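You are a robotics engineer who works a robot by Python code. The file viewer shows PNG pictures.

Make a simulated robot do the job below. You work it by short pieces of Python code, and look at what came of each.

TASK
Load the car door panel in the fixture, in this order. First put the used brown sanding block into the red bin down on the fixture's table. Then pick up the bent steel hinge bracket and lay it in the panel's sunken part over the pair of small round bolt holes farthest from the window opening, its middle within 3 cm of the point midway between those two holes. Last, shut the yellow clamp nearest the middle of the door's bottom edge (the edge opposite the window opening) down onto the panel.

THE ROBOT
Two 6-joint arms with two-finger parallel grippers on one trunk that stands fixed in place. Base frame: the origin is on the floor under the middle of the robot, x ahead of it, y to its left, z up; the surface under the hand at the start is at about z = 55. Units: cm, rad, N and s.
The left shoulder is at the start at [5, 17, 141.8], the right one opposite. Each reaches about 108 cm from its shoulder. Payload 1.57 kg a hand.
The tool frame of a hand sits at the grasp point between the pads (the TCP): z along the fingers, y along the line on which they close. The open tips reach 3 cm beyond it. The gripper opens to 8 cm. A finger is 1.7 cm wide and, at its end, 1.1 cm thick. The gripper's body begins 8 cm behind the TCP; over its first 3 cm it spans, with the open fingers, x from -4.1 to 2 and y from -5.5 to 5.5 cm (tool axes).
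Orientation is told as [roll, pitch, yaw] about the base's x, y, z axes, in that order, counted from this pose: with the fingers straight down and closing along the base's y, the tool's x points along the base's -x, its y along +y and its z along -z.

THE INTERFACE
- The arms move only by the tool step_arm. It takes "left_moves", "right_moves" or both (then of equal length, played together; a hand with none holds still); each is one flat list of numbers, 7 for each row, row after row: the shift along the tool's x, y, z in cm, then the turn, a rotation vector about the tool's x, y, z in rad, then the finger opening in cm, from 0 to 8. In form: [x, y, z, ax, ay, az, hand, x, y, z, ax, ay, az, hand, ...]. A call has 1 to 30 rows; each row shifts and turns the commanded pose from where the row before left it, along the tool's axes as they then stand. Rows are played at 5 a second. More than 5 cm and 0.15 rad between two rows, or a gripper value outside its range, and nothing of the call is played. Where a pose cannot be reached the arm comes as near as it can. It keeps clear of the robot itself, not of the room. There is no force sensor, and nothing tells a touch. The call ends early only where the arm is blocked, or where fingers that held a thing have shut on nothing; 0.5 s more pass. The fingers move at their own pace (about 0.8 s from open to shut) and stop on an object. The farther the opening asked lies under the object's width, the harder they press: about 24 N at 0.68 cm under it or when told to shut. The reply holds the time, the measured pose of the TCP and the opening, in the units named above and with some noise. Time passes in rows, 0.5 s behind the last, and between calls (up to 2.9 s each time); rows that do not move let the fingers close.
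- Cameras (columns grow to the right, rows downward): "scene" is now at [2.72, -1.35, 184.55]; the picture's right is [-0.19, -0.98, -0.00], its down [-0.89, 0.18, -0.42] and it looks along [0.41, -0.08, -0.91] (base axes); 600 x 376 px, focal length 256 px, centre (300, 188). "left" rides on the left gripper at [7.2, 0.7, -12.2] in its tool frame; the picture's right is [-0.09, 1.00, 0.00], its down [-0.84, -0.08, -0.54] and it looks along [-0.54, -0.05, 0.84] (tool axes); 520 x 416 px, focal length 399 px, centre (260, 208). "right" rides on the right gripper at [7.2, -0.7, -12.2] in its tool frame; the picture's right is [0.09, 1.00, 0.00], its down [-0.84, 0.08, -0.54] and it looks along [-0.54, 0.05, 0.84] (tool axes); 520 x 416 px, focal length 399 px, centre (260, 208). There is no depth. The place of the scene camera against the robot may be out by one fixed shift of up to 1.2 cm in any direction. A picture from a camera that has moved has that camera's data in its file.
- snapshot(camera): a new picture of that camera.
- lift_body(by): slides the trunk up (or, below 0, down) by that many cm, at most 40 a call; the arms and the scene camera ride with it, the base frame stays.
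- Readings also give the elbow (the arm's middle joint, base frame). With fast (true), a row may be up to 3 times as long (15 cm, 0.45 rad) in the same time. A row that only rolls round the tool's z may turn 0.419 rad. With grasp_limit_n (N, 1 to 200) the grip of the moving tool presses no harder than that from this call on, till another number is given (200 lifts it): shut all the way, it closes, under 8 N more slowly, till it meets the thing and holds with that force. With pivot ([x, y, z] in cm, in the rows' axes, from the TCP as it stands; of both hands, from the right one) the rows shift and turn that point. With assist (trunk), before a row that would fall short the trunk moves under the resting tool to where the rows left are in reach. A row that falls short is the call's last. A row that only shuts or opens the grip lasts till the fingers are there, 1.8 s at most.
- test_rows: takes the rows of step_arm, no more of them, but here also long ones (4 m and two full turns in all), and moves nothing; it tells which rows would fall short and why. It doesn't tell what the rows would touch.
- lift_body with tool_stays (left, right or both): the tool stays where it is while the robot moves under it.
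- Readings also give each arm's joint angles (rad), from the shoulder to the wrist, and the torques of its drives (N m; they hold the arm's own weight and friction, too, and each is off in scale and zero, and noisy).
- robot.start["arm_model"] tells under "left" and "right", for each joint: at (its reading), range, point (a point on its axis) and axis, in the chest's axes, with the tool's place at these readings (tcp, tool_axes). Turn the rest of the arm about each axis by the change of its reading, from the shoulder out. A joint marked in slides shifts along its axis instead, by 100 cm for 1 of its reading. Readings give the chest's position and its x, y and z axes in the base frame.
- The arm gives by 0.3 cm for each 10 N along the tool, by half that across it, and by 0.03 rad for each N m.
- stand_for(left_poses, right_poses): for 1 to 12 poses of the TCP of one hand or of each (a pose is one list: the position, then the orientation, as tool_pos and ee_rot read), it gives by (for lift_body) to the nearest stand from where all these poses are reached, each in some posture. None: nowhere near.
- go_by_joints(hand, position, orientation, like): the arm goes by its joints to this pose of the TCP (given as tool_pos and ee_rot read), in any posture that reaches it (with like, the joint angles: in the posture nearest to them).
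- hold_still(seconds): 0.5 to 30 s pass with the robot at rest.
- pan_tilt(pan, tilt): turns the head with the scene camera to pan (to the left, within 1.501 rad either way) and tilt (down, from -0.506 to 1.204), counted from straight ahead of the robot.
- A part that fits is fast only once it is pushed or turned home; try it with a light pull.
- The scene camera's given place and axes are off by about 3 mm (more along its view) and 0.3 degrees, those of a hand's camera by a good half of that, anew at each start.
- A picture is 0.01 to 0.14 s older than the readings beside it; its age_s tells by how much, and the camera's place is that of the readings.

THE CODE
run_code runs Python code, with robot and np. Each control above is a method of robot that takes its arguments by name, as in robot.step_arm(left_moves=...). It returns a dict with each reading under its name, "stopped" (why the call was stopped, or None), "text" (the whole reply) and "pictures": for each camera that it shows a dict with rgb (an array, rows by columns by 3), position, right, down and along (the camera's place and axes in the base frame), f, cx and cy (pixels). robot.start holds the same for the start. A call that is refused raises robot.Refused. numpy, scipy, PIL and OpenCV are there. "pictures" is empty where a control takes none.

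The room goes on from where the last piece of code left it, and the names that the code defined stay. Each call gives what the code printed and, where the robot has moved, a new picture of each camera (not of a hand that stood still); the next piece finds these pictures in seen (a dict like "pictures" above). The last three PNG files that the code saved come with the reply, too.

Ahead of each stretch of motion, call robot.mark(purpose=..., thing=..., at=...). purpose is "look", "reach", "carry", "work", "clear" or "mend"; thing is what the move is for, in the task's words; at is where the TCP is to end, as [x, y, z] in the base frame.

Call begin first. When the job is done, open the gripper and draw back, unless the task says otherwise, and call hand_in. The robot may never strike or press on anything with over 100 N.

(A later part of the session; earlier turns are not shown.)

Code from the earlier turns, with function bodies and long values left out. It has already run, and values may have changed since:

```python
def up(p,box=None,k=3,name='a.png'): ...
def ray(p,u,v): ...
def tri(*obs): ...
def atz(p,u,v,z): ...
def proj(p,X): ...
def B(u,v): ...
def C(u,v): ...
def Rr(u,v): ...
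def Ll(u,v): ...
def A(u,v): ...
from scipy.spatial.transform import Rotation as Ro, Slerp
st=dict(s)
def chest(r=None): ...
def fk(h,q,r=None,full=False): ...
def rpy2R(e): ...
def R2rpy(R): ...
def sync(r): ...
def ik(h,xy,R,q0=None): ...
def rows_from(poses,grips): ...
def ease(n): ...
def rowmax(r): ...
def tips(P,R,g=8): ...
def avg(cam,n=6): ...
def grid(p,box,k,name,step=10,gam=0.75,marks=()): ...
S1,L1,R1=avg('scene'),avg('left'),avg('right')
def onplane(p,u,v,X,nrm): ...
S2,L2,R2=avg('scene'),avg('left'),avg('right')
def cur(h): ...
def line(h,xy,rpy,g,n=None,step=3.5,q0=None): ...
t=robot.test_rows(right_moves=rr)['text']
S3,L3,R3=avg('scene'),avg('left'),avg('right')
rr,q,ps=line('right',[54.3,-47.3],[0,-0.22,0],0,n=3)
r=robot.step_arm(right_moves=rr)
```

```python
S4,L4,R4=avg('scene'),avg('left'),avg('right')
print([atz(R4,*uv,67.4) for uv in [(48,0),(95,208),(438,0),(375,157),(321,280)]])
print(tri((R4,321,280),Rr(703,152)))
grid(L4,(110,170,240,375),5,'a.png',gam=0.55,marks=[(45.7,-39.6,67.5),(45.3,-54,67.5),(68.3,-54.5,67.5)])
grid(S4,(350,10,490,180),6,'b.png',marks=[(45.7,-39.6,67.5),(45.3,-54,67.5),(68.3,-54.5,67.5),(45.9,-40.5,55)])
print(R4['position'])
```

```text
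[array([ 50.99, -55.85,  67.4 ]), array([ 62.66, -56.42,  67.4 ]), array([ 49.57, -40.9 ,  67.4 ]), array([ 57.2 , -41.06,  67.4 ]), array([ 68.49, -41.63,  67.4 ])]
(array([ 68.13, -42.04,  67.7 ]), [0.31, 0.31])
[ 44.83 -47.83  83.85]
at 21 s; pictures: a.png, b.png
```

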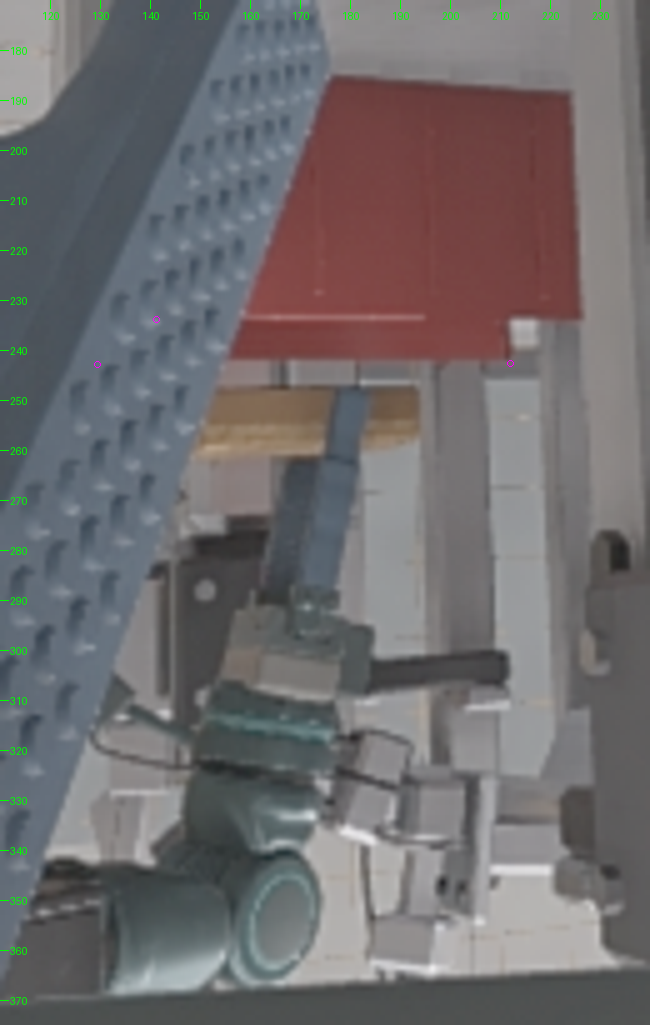

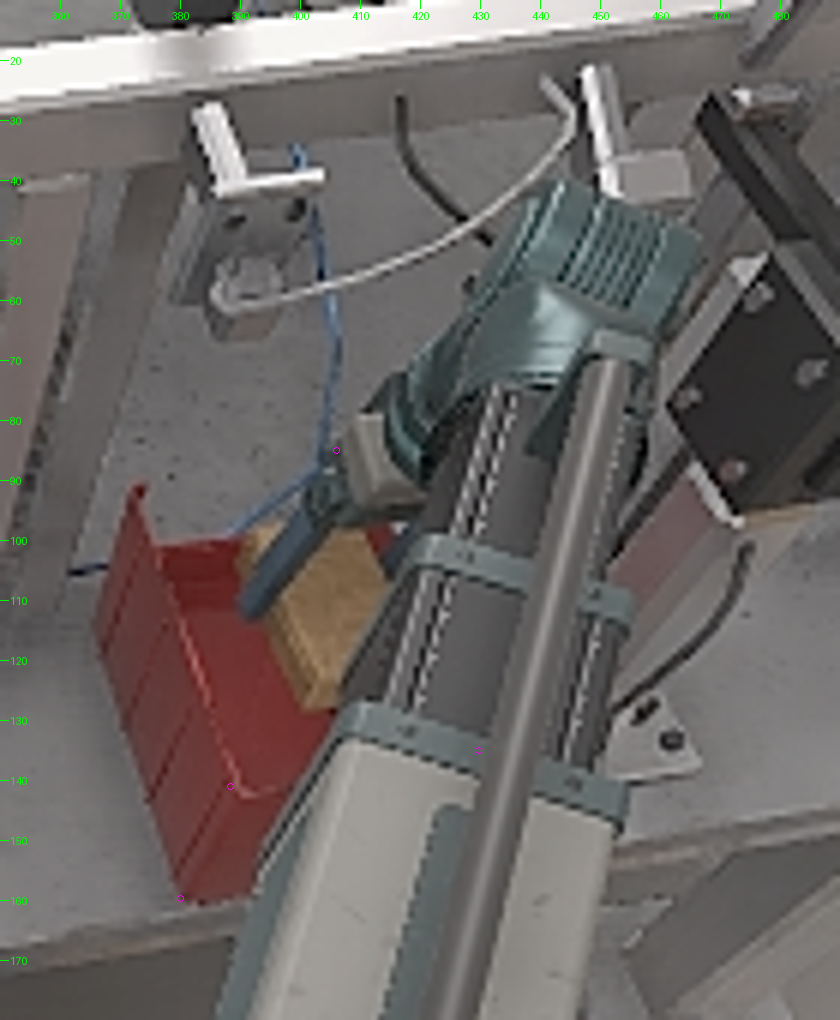

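```python
robot.mark(purpose='carry',thing='used brown sanding block',at=[54.3,-48.4,59.6])
rr,q,ps=line('right',[54.3,-48.4],[0,-0.225,-0.02],0,n=2)
r=robot.step_arm(right_moves=rr);sync(r);print(r['stopped'],r['right_tool_pos'])
r=robot.lift_body(by=-13.9);sync(r);print(r['text'])
R5=avg('right',2);print([atz(R5,*uv,z) for z in (59.2,) for uv in [(183,252),(322,261)]])
if r['stopped'] is None:
    robot.mark(purpose='clear',thing='used brown sanding block',at=[54.3,-48.4,59.6])
    r=robot.step_arm(right_moves=[0,0,0,0,0,0,7.8]);sync(r);print(r['stopped'],r['right_tool_pos'],r['right_grip_width'])
```

```text
None [54.4, -48.46, 73.57]
clock: 23.7
left_tool_pos: [34.89, 41.92, 65.53]
left_ee_rot: [0.006, -0.787, -1.048]
left_grip_width: 8.03
left_joint angles: [1.051, 0.0, 0.005, 0.035, 0.717, -1.93, -1.96]
left_joint torques: [-0.2, 0.12, -0.26, -0.14, 0.45, -0.4, 0.02]
left_elbow: [21.75, 46.65, 81.08]
right_tool_pos: [54.38, -48.51, 59.67]
right_ee_rot: [0.001, -0.223, -0.02]
right_grip_width: 6.08
right_joint angles: [0.616, 0.0, 0.068, 0.075, 0.129, -1.388, -0.609]
right_joint torques: [0.35, -0.09, 0.44, 0.41, 0.12, 0.19, -0.01]
right_elbow: [41.22, -42.46, 81.05]
trunk travel left (down, up): [-31.7, 65.3]
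chest position: [0.06, 0.0, 81.14]
chest axes: [[1.0, 0.0, -0.0007], [0.0, 1.0, 0.0], [0.0007, 0.0, 1.0]]
head pan, tilt: [-0.194, 1.136]
[array([ 58.48, -51.74,  59.2 ]), array([ 58.54, -45.67,  59.2 ])]
None [54.36, -48.52, 59.74] 7.78
at 25 s; pictures: scene, right, left
```

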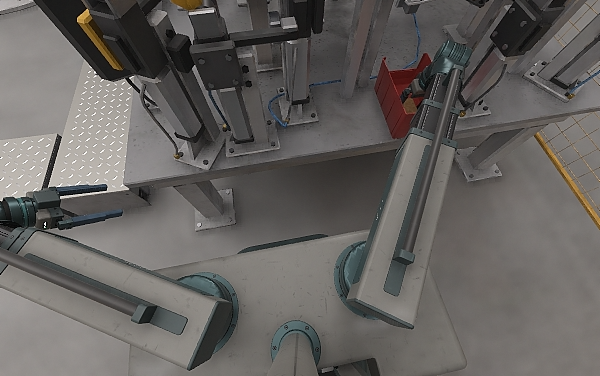

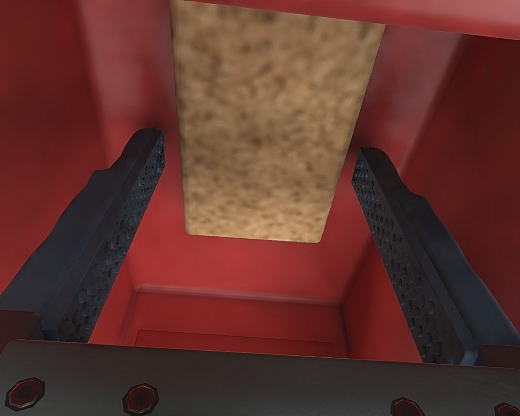

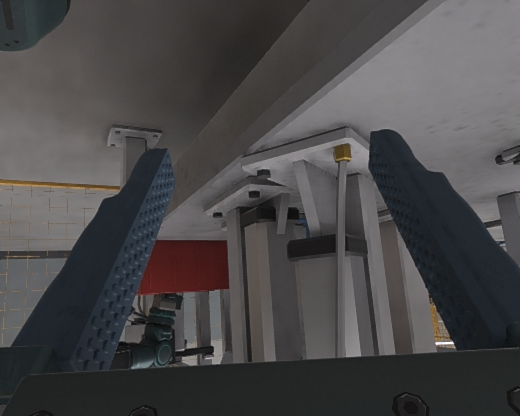

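```python
grid(S1,(335,0,425,150),8,'a.png')
grid(S2,(205,55,320,160),10,'b.png')
grid(L3,(225,130,355,320),6,'c.png')
```

```text
at 25 s; pictures: a.png, b.png, c.png
```

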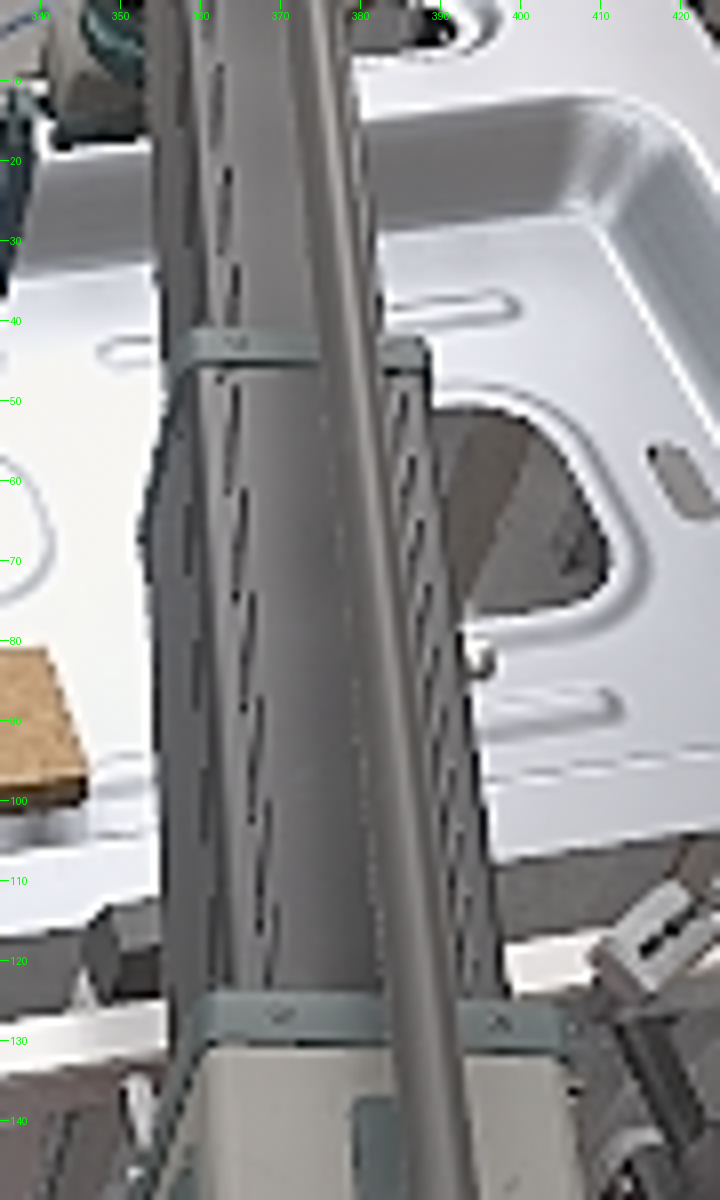

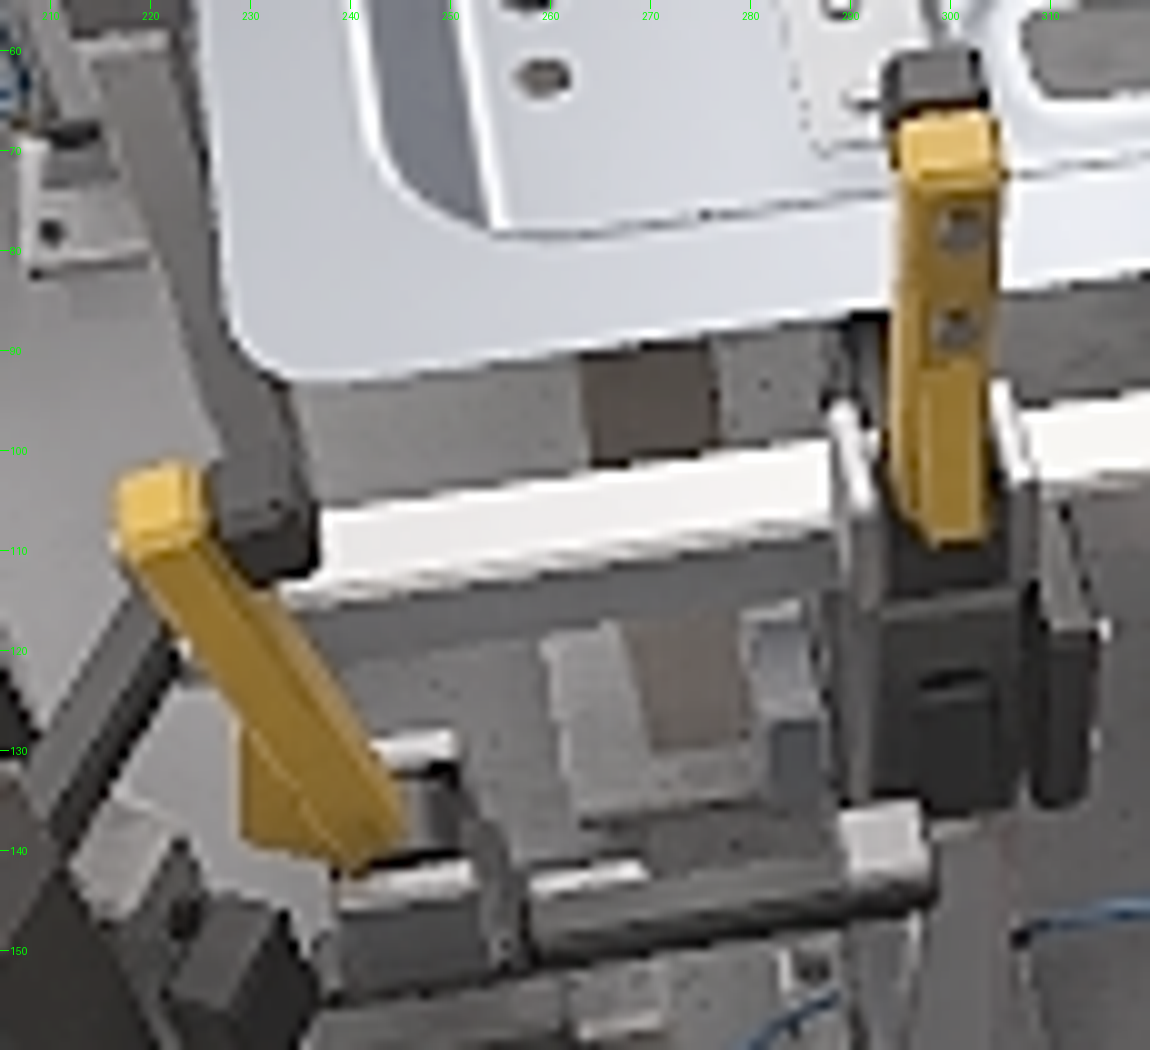

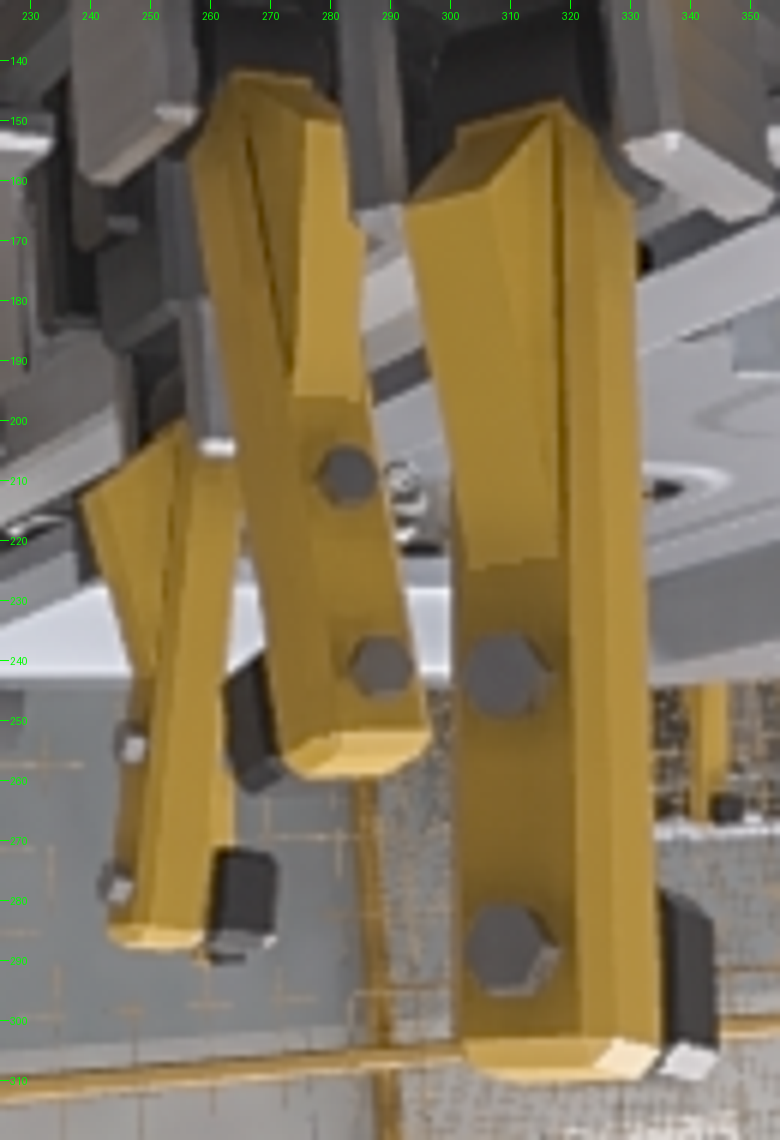

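```python
r1={'chest position':[0.14,0,141.75],'chest axes':[[1.0,0.0,-0.0012],[0.0,1.0,-0.0002],[0.0012,0.0002,1.0]]}
P,R,pts=fk('right',[0.243,0.0,0.225,0.237,0.058,-1.337,-0.246],r=r1,full=True)
ax=(pts[5]-pts[1]);ax/=np.linalg.norm(ax);nl=np.cross([0,0,1],ax)
for nm,uv,dz in [('3 TL',(359.3,20),2.4),('3 TR',(380.8,20),2.3),('3 BL',(354.3,30),-2.3),('2 TL',(361.5,80),3),('2 TR',(393,80),2.9),('2 BL',(354.3,90),-2.9),('col TL',(357,43),3.3),('col TR',(388.8,43),3.2),('col BL',(352.3,66),-3.2),('col front',(372,41.3),3.4),('1 TR',(406,128),4),('1 TL',(359,127),4)]:
    X=atz(S1,*uv,pts[1][2]+dz)-pts[1];print(nm,'r',(X@ax).round(1),'lat',(X@nl).round(2))
print('M',[atz(S2,*uv,z) for uv,z in [((294.2,67),114.3),((304.2,66),114.3),((305,72),114.3),((294.5,73),114.3),((293.3,61),114),((303,60),114)]])
print('M top',tri((S2,299.7,69.5),(S1,300,120),(L1,246.5,211.3),(L3,251,286.3)))
print('N',[atz(S2,*uv,z) for uv,z in [((221,105.5),111.3),((232,99.5),111.3),((234.5,105),111.3),((237,111),109.3)]],tri((S2,233.5,105.5),(L3,267,261.7)))
print('holes',[atz(S2,*uv,88.6) for uv in [(259.3,62.7),(257.7,54.3)]])
print('wall',[atz(S2,*uv,88.8) for uv in [(251.7,60),(254,75)]],[atz(S2,*uv,95) for uv in [(240.5,60)]])
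print('wall L0',[atz(*Ll(*uv),88.7) for uv in [(395,620),(470,880),(150,265)]],[atz(*Ll(*uv),95) for uv in [(430,600),(505,880),(150,200)]])
print('flange',tri((S2,295.7,43),B(534,588),(R1,468,45.3)),atz(R1,486.5,0,93.0),atz(R1,488.3,0,93.0),atz(R1,467,45.3,93.0),atz(R1,469.3,45.3,93.0),atz(R1,452,25.5,88.7))
print('plate',atz(*Ll(125,562),89.05),atz(*Ll(47,390),89.05))
```

```text
3 TL r 59.5 lat 3.06
3 TR r 59.9 lat -2.34
3 BL r 62.7 lat 3.27
2 TL r 38.3 lat 3.75
2 TR r 38.7 lat -2.98
2 BL r 41.5 lat 4.01
col TL r 49.6 lat 4.25
col TR r 50.1 lat -3.09
col BL r 49.9 lat 4.12
col front r 50.2 lat 0.81
1 TR r 25.2 lat -3.64
1 TL r 25.0 lat 5.12
M [array([ 60.85, -11.11, 114.3 ]), array([ 60.71, -13.86, 114.3 ]), array([ 58.43, -13.61, 114.3 ]), array([ 58.61, -10.78, 114.3 ]), array([ 63.56, -11.36, 114.  ]), array([ 63.44, -14.08, 114.  ])]
M top (array([ 59.8 , -12.43, 114.43]), [0.21, 0.08, 0.18, 0.1])
N [array([ 54.  ,   9.93, 111.3 ]), array([ 55.53,   6.9 , 111.3 ]), array([ 53.48,   6.41, 111.3 ]), array([ 53.18,   6.22, 109.3 ])] (array([ 53.21,   6.7 , 111.75]), [0.21, 0.21])
holes [array([96.53, -2.43, 88.6 ]), array([101.74,  -2.41,  88.6 ])]
wall [array([98.5 ,  0.49, 88.8 ]), array([89.64,  0.58, 88.8 ])] [array([91.38,  4.57, 95.  ])]
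wall L0 [array([104.62,   0.2 ,  88.7 ]), array([126.85,   0.14,  88.7 ]), array([84.05, -6.01, 88.7 ])] [array([98.81,  4.57, 95.  ]), array([118.98,   4.63,  95.  ]), array([79.9 , -1.75, 95.  ])]
flange (array([ 99.2 , -18.51,  93.15]), [0.14, 0.1, 0.08]) [ 95.24 -18.76  93.  ] [ 95.23 -18.61  93.  ] [ 99.22 -18.61  93.  ] [ 99.2  -18.39  93.  ] [ 99.14 -18.72  88.7 ]
plate [ 99.26 -12.86  89.05] [ 89.34 -12.81  89.05]
at 25 s; pictures: none, as the robot has not moved
```

```python
robot.mark(purpose='clear',thing='red bin',at=[50,-47.5,101.5])
r=robot.lift_body(by=13);sync(r);assert r['stopped'] is None
rr,q,ps=line('right',[50,-47.5],[0,-0.24,0],4,n=3)
r=robot.step_arm(right_moves=rr);sync(r);assert r['stopped'] is None
r=robot.lift_body(by=31);sync(r);print(r['stopped'],r['right_tool_pos']);assert r['stopped'] is None
S6=avg('scene');grid(S6,(335,80,445,195),7,'a.png')
rr,q,ps=line('right',[92.1,-18.6],[0,-0.6,0.045],4,n=15);print(q,rowmax(rr))
for P,R in ps: print(P.round(1),(P+R@[0.85,0,3]).round(1))
print(robot.test_rows(right_moves=rr)['text'])
```

```text
None [50.34, -47.59, 103.75]
[ 0.03   0.     0.174  0.174  0.052 -0.974 -0.091] (15, np.float64(4.24), np.float64(0.03))
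[ 50.3 -47.6 103.8] [ 50.2 -47.6 100.7]
[ 52.  -46.4 103.9] [ 51.9 -46.4 100.8]
[ 54.1 -44.9 104. ] [ 54.1 -44.9 100.9]
[ 56.7 -43.1 104.2] [ 56.7 -43.1 101. ]
[ 59.6 -41.2 104.3] [ 59.7 -41.1 101.2]
[ 62.7 -39.  104.5] [ 62.9 -39.  101.4]
[ 66.  -36.7 104.7] [ 66.3 -36.7 101.6]
[ 69.5 -34.3 105. ] [ 69.9 -34.3 101.9]
[ 73.  -31.9 105.3] [ 73.4 -31.9 102.2]
[ 76.4 -29.5 105.6] [ 77.  -29.5 102.5]
[ 79.7 -27.2 105.8] [ 80.4 -27.2 102.8]
[ 82.9 -25.  106.1] [ 83.6 -25.  103.1]
[ 85.7 -23.  106.4] [ 86.6 -23.  103.4]
[ 88.3 -21.2 106.7] [ 89.2 -21.2 103.7]
[ 90.4 -19.7 106.9] [ 91.4 -19.7 103.9]
[ 92.1 -18.6 107.1] [ 93.1 -18.6 104.1]
every row is in reach
at 32 s; pictures: scene, right, left, a.png
```

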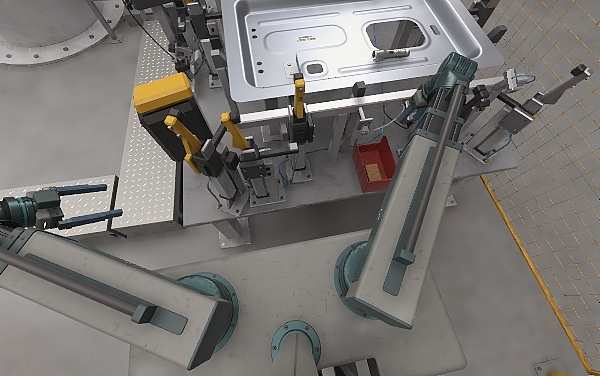

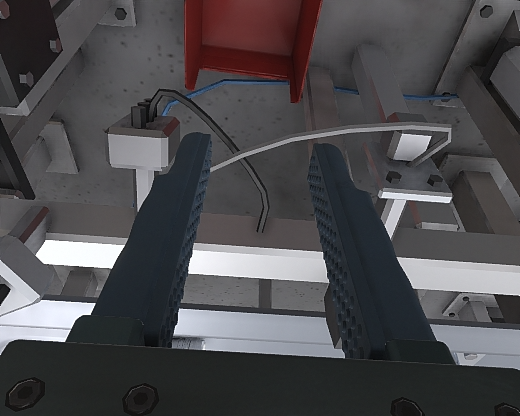

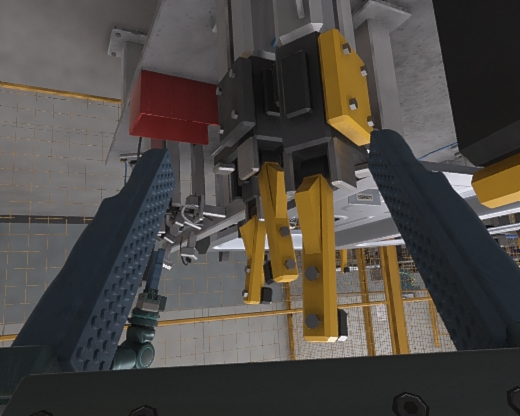

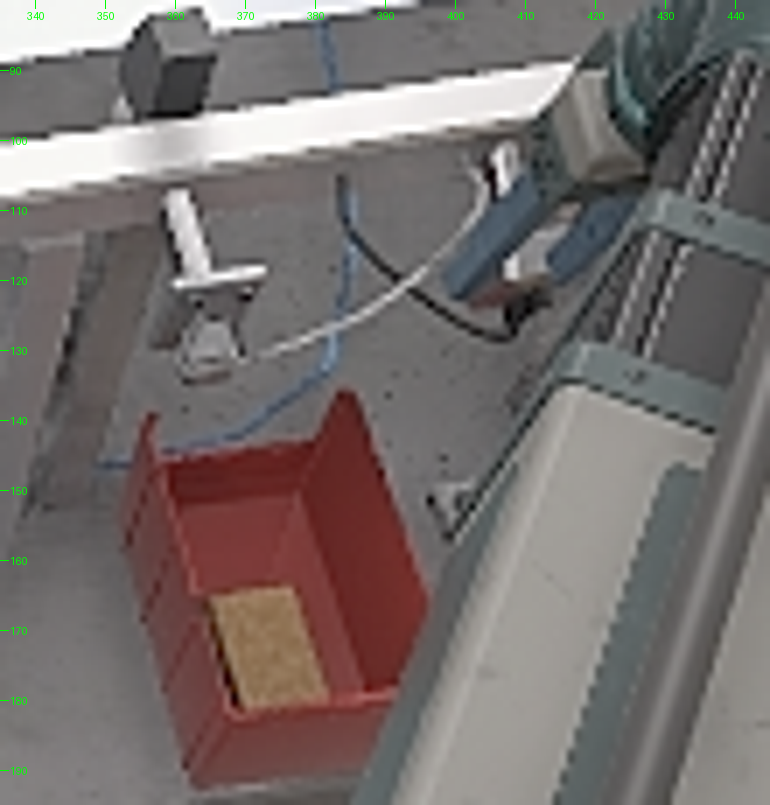

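```python
robot.mark(purpose='reach',thing='bent steel hinge bracket',at=[92.1,-18.6,93.1])
rr,q,ps=line('right',[92.1,-18.6],[0,-0.6,0.045],3,n=15)
r=robot.step_arm(right_moves=rr);sync(r);assert r['stopped'] is None
R7a=avg('right',3)
r=robot.lift_body(by=-6.3);sync(r);print(r['text'])
S7,L7,R7=avg('scene'),avg('left'),avg('right')
grid(R7,(150,0,450,240),4,'a.png',marks=[(99.2,-18.55,93.1),(89.2,-18.55,93.1),(94,-18.55,93.1),(99.26,-12.86,89.05)])
grid(S7,(250,20,360,160),7,'b.png',marks=[(59.8,-12.43,114.43)])
```

```text
clock: 37.5
left_tool_pos: [34.95, 41.78, 103.17]
left_ee_rot: [0.004, -0.788, -1.046]
left_grip_width: 8.03
left_joint angles: [1.049, 0.0, 0.005, 0.035, 0.717, -1.93, -1.96]
left_joint torques: [0.09, 0.12, -0.19, -0.18, 0.38, -0.28, 0.0]
left_elbow: [21.87, 46.28, 118.92]
right_tool_pos: [91.23, -19.23, 100.37]
right_ee_rot: [-0.001, -0.587, 0.049]
right_grip_width: 3.0
right_joint angles: [0.038, 0.0, 0.166, 0.173, 0.059, -0.984, -0.105]
right_joint torques: [0.14, -0.08, 0.33, 0.39, 0.05, 0.48, 0.0]
right_elbow: [68.98, -19.44, 118.59]
trunk travel left (down, up): [-69.4, 27.6]
chest position: [0.09, 0.13, 118.87]
chest axes: [[1.0, 0.0, -0.001], [0.0, 1.0, -0.0004], [0.001, 0.0004, 1.0]]
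head pan, tilt: [-0.194, 1.136]
at 37 s; pictures: scene, right, left, a.png, b.png
```

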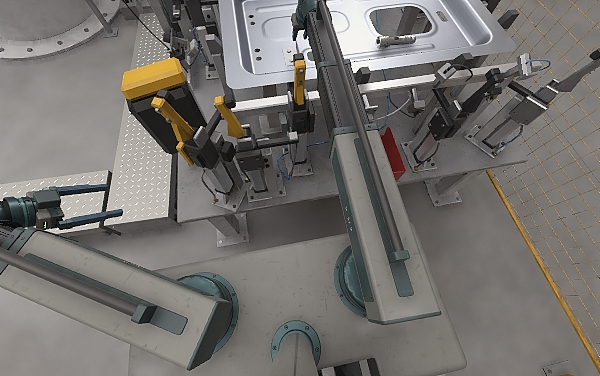

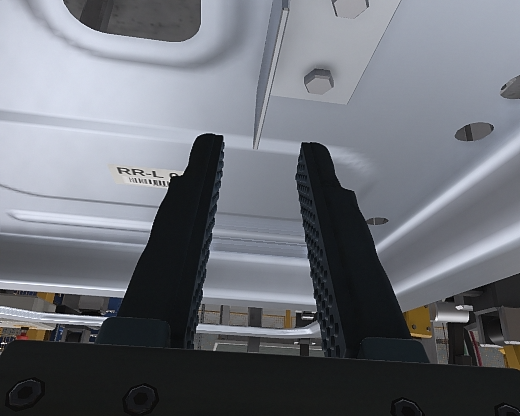

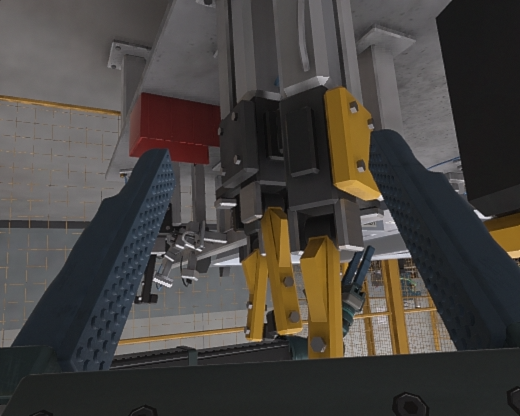

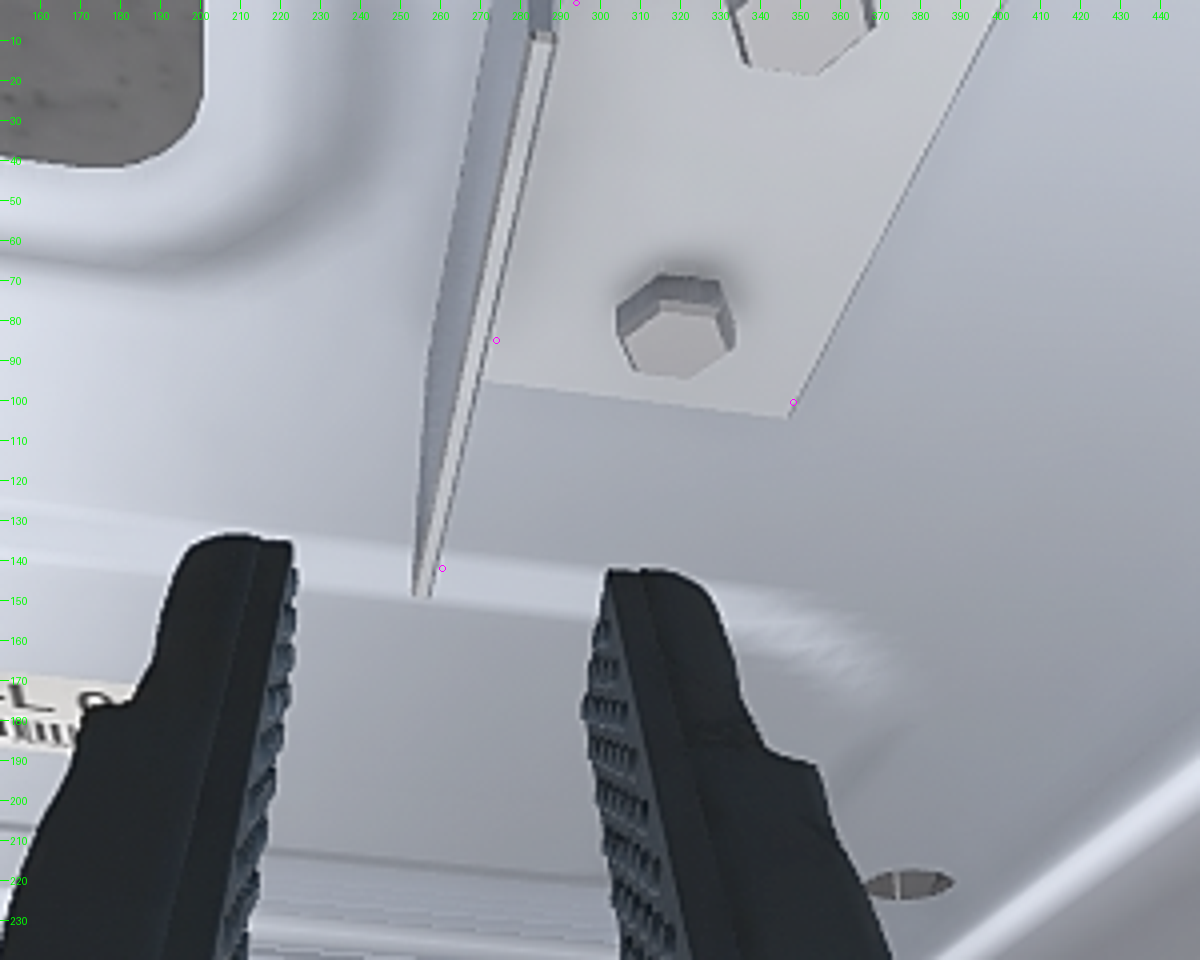

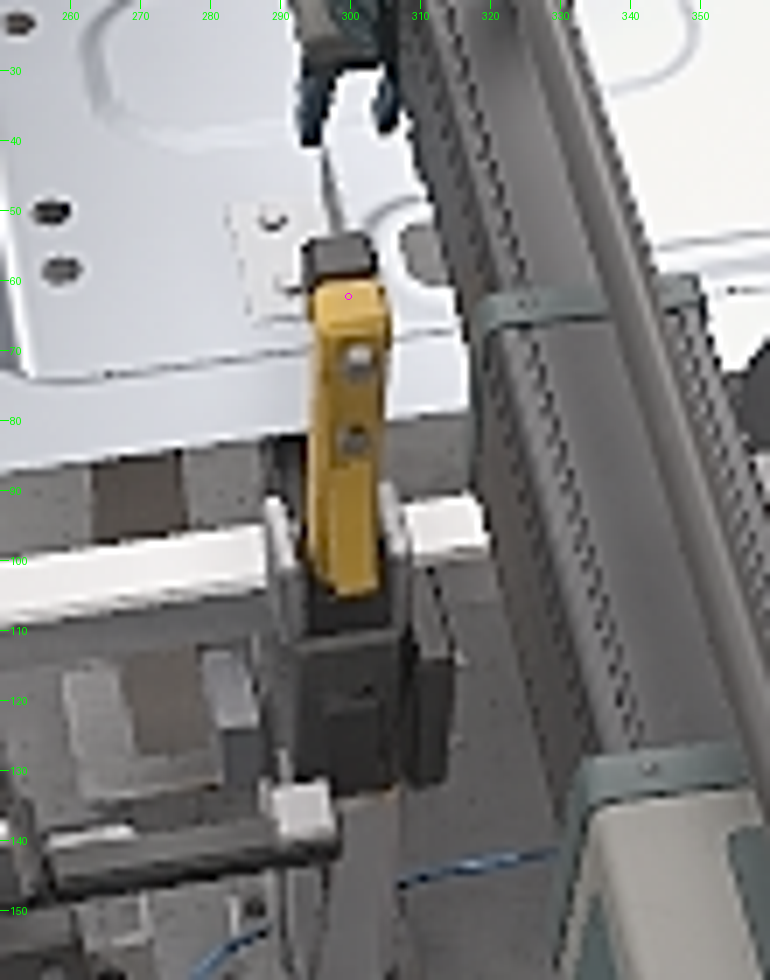

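```python
print(atz(R7,255.3,149,93.2),atz(R7,285.8,9,93.2),atz(R7,347,104.5,89.05),'hole',atz(R7,474,131,88.6),tri((R7,255.3,149),(R1,468,45.3)))
robot.mark(purpose='reach',thing='bent steel hinge bracket',at=[92.5,-18.85,93.0])
rr,q,ps=line('right',[92.5,-18.85],[0,-0.6,0.025],3,n=2)
r=robot.step_arm(right_moves=rr);sync(r);print(r['right_tool_pos'],r['right_ee_rot']);assert r['stopped'] is None
r=robot.lift_body(by=round(93.0-cur('right')[0][2],1));sync(r);print(r['text'])
```

```text
[ 99.89 -18.8   93.2 ] [ 89.53 -18.8   93.2 ] [ 99.68 -12.81  89.05] hole [101.41  -2.47  88.6 ] (array([ 98.92, -18.9 ,  93.79]), [0.03, 0.03])
[92.75, -18.92, 100.51] [-0.003, -0.598, 0.022]
clock: 39.6
left_tool_pos: [34.88, 41.84, 95.48]
left_ee_rot: [0.004, -0.788, -1.046]
left_grip_width: 8.03
left_joint angles: [1.051, 0.0, 0.005, 0.035, 0.717, -1.932, -1.96]
left_joint torques: [-0.01, 0.12, 0.04, -0.3, 0.37, -0.31, 0.01]
left_elbow: [21.69, 46.78, 111.08]
right_tool_pos: [92.72, -19.0, 92.88]
right_ee_rot: [0.003, -0.6, 0.02]
right_grip_width: 3.0
right_joint angles: [0.031, 0.0, 0.173, 0.18, 0.04, -0.97, -0.066]
right_joint torques: [0.03, -0.06, 0.42, 0.44, 0.03, 0.46, -0.01]
right_elbow: [70.08, -19.2, 110.95]
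trunk travel left (down, up): [-61.6, 35.4]
chest position: [0.13, -0.02, 110.95]
chest axes: [[1.0, 0.0, -0.001], [0.0, 1.0, -0.0004], [0.001, 0.0004, 1.0]]
head pan, tilt: [-0.194, 1.136]
at 40 s; pictures: scene, right, left
```

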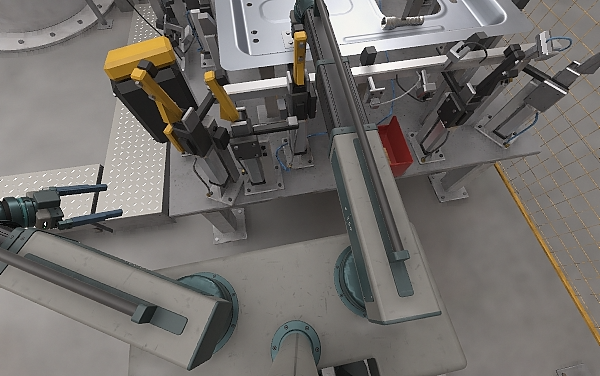

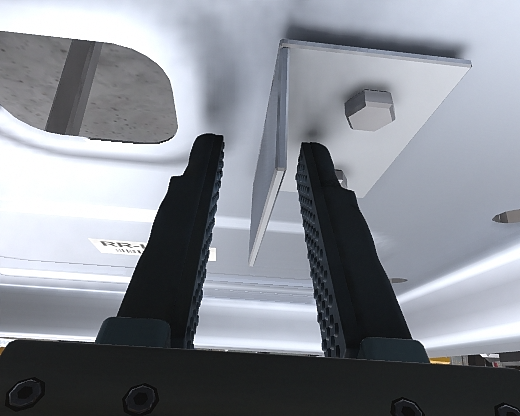

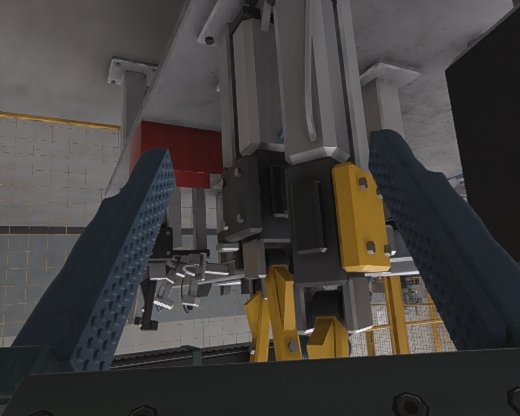

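```python
S8,R8=avg('scene'),avg('right')
r=robot.step_arm(right_moves=[0,0,0,0,0,0,0]);sync(r);print(r['stopped'],r['right_tool_pos'],r['right_ee_rot'],r['right_grip_width'])
R9=avg('right');Pg,Rg=cur('right');zg_chest=st['chest position'][2]
assert 0.05<r['right_grip_width']<0.8
robot.mark(purpose='carry',thing='bent steel hinge bracket',at=[97,-5.6,93.5])
r=robot.lift_body(by=9);sync(r);print(r['text'])
R10=avg('right')
grid(R9,(200,10,500,300),4,'a.png');grid(R10,(200,10,500,300),4,'b.png');grid(S8,(270,0,350,110),8,'c.png')
```

```text
None [92.77, -19.08, 92.81] [0.002, -0.597, 0.02] 0.28
clock: 42.2
left_tool_pos: [34.92, 41.81, 104.4]
left_ee_rot: [0.003, -0.784, -1.048]
left_grip_width: 8.03
left_joint angles: [1.049, 0.0, 0.005, 0.035, 0.714, -1.929, -1.96]
left_joint torques: [0.08, 0.12, -0.01, 0.18, 0.48, -0.45, 0.01]
left_elbow: [22.02, 46.43, 120.08]
right_tool_pos: [92.94, -18.96, 101.76]
right_ee_rot: [0.0, -0.599, 0.02]
right_grip_width: 0.28
right_joint angles: [0.031, 0.0, 0.173, 0.18, 0.037, -0.972, -0.065]
right_joint torques: [-0.11, -0.09, -0.4, -0.3, 0.09, 0.98, 0.02]
right_elbow: [70.3, -19.08, 120.19]
trunk travel left (down, up): [-70.6, 26.4]
chest position: [0.09, 0.03, 120.04]
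chest axes: [[1.0, 0.0, -0.0014], [0.0, 1.0, -0.0005], [0.0014, 0.0005, 1.0]]
head pan, tilt: [-0.194, 1.136]
at 42 s; pictures: scene, right, left, a.png, b.png, c.png
```

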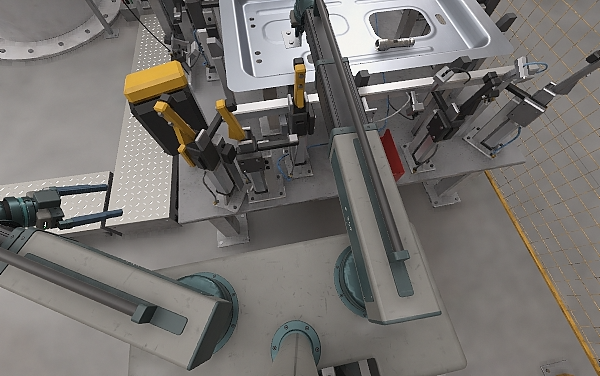

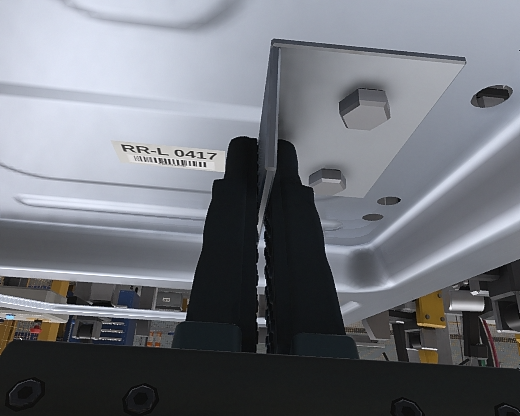

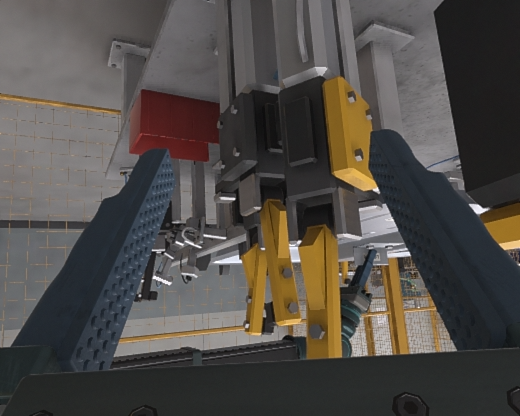

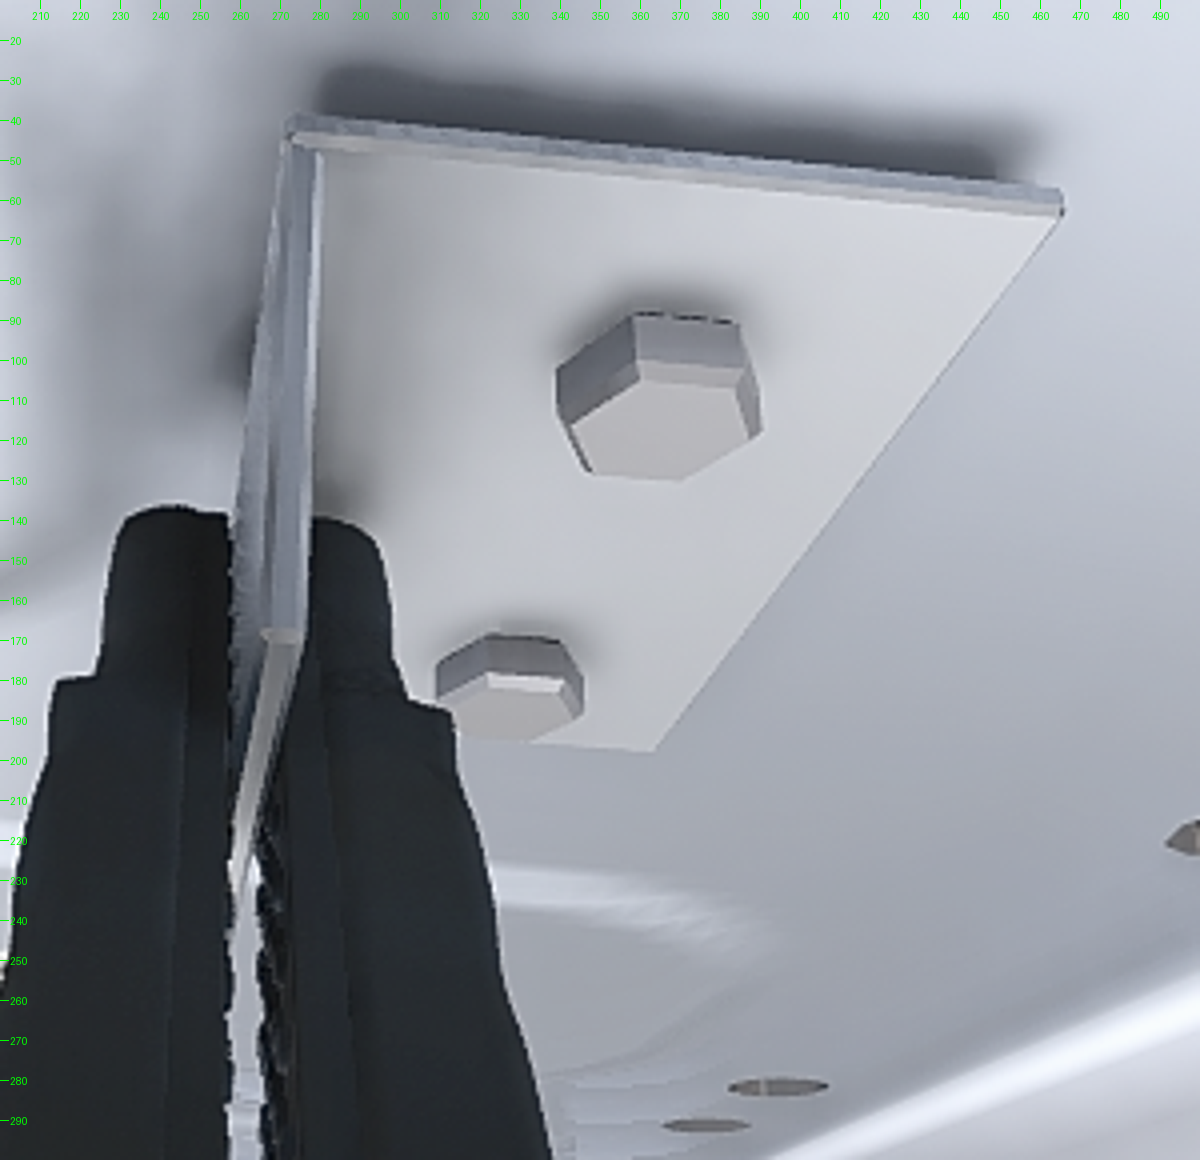

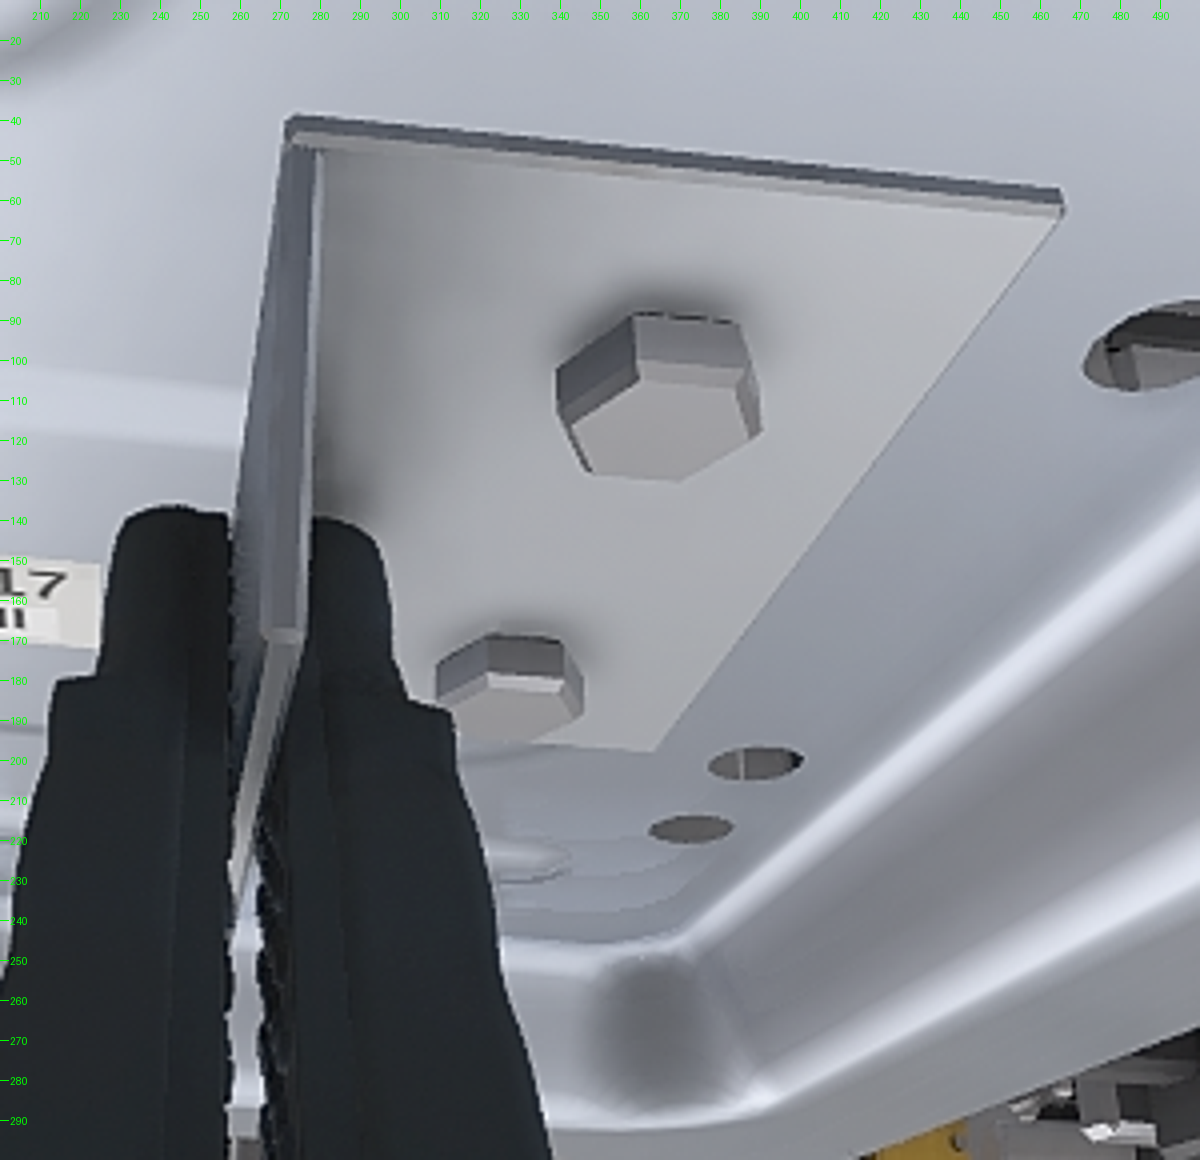

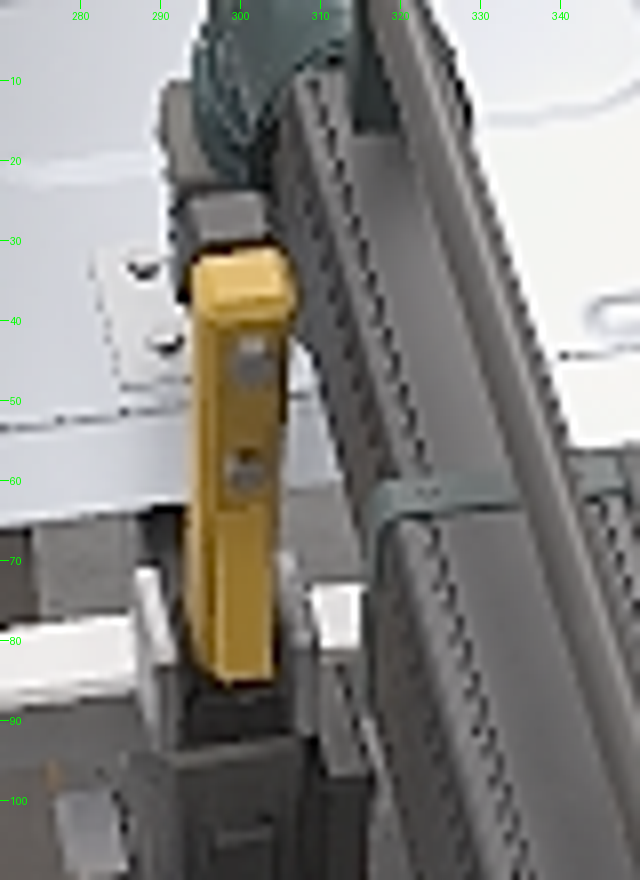

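```python
cs=[atz(R9,271.5,45,89.05),atz(R9,465.5,63.5,89.05),atz(R9,363.3,197.7,89.05)];print(cs,'hole',atz(R10,491,96,88.6),tri((R10,491,96),(R7,474,131),(S2,257.7,54.3)))
cs.append(cs[0]+cs[2]-cs[1]);cs=np.array(cs);cs[:,2]=88.65;cc=cs.mean(0);print(cc,Pg)
ct=(cs-Pg)@Rg;cct=(cc-Pg)@Rg
Rg0=Ro.from_euler('z',-R2rpy(Rg)[2]).as_matrix()@Rg
def place(psi,phi,cx,cy):
    R=Ro.from_euler('z',psi).as_matrix()@Ro.from_euler('x',phi).as_matrix()@Rg0
    P=np.array([cx,cy,88.65])-R@cct;c=P+ct@R.T;P[2]+=88.65-c[:,2].min();c=P+ct@R.T
    q=ik('right',P,R);Pq,Rq,pts=fk('right',q,full=True)
    a=pts[5]-pts[1];a=a[:2]/np.linalg.norm(a[:2]);nl=np.array([-a[1],a[0]])
    gapM=-(np.array([58.4,-11.2])-pts[1][:2])@nl-2.8;gapN=(np.array([54,6.2])-pts[1][:2])@nl-3.7
    return P,R,q,c,gapM,gapN
for psi,phi,cy in [(-0.15,-0.12,-3.7),(-0.15,-0.14,-3.7),(-0.18,-0.12,-3.8),(-0.2,-0.1,-3.9),(-0.1,-0.15,-3.5),(-0.25,-0.08,-4.1)]:
    P,R,q,c,gM,gN=place(psi,phi,98.8,cy);print(psi,phi,P,round(gM,2),round(gN,1),'ymax',c[:,1].max().round(2),'drop',(c[:,2].max()-88.65).round(2))
print('wall',[atz(R10,*uv,88.7) for uv in [(500,136),(400,215),(500,150)]])
```

```text
[array([ 89.71, -19.11,  89.05]), array([ 89.54, -12.71,  89.05]), array([100.26, -12.45,  89.05])] hole [101.23  -2.67  88.6 ] (array([101.53,  -2.43,  88.54]), [0.16, 0.04, 0.18])
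[ 94.985 -15.78   88.65 ] [ 92.565 -19.017  92.904]
-0.15 -0.12 [95.938 -5.946 93.638] 1.54 9.9 ymax 0.24 drop 0.77
-0.15 -0.14 [95.952 -5.855 93.754] 1.83 9.6 ymax 0.23 drop 0.9
-0.18 -0.12 [95.872 -5.959 93.638] 1.76 9.7 ymax 0.28 drop 0.77
-0.2 -0.1 [95.811 -6.09  93.521] 1.6 9.8 ymax 0.28 drop 0.64
-0.1 -0.15 [96.067 -5.748 93.811] 1.63 9.8 ymax 0.18 drop 0.96
-0.25 -0.08 [95.683 -6.225 93.401] 1.66 9.8 ymax 0.31 drop 0.51
wall [array([105.55,   0.93,  88.7 ]), array([123.08,   0.18,  88.7 ]), array([107.48,   2.25,  88.7 ])]
at 42 s; pictures: none, as the robot has not moved
```

```python
Pp,Rp,q,c,gM,gN=place(-0.15,-0.13,99.2,-3.6);print(Pp,gM,q)
robot.mark(purpose='carry',thing='bent steel hinge bracket',at=[float(x) for x in Pp.round(1)])
rr,q,ps=line('right',Pp[:2],R2rpy(Rp),0,n=7)
t=robot.test_rows(right_moves=rr)['text'];print(t);assert 'every row' in t
r=robot.step_arm(right_moves=rr);sync(r);print(r['text'])
S11,R11=avg('scene'),avg('right')
P,R,pts=fk('right',st['right_joint angles'],full=True);print(P)
a=pts[5]-pts[1];a/=np.linalg.norm(a);nl=np.cross([0,0,1],a)
print('gap',-(np.array([58.4,-11.2,120])-pts[1])@nl-2.8)
grid(S11,(240,0,330,120),8,'a.png',marks=[pts[1]+a*rr_-nl*2.35+[0,0,dz] for rr_ in(55,58,61) for dz in (2.3,114.3-pts[1][2])])
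c=P+ct@R.T;c[:,2]=88.6
grid(R11,(0,0,520,300),2,'b.png',step=20,marks=list(c)+[(101.45,-2.45,88.6),(96.4,-2.45,88.6)])
```

```text
[96.345 -5.8   93.696] 1.7006631558664358 [-0.19   0.     0.205  0.205 -0.339 -1.053  0.391]
every row is in reach
clock: 44.2
left_tool_pos: [34.88, 41.83, 104.44]
left_ee_rot: [0.003, -0.787, -1.045]
left_grip_width: 8.03
left_joint angles: [1.051, 0.0, 0.005, 0.035, 0.717, -1.93, -1.96]
left_joint torques: [0.15, 0.12, -0.04, -0.33, 0.43, -0.35, 0.01]
left_elbow: [22.09, 46.53, 120.1]
right_tool_pos: [96.55, -5.75, 101.82]
right_ee_rot: [-0.156, -0.591, -0.058]
right_grip_width: 0.28
right_joint angles: [-0.19, 0.0, 0.202, 0.208, -0.337, -1.052, 0.387]
right_joint torques: [0.44, -0.1, 0.3, 0.27, -0.32, 0.68, -0.03]
right_elbow: [74.84, -3.83, 120.17]
right joints allow a turn about the tool's z of: [2.618, -3.316]
trunk travel left (down, up): [-70.6, 26.4]
chest position: [0.08, 0.05, 120.04]
chest axes: [[1.0, 0.0, -0.0014], [0.0, 1.0, -0.0007], [0.0014, 0.0007, 1.0]]
head pan, tilt: [-0.194, 1.136]
[ 96.313  -5.749 102.111]
gap 1.725771862378612
at 44 s; pictures: scene, right, a.png, b.png
```

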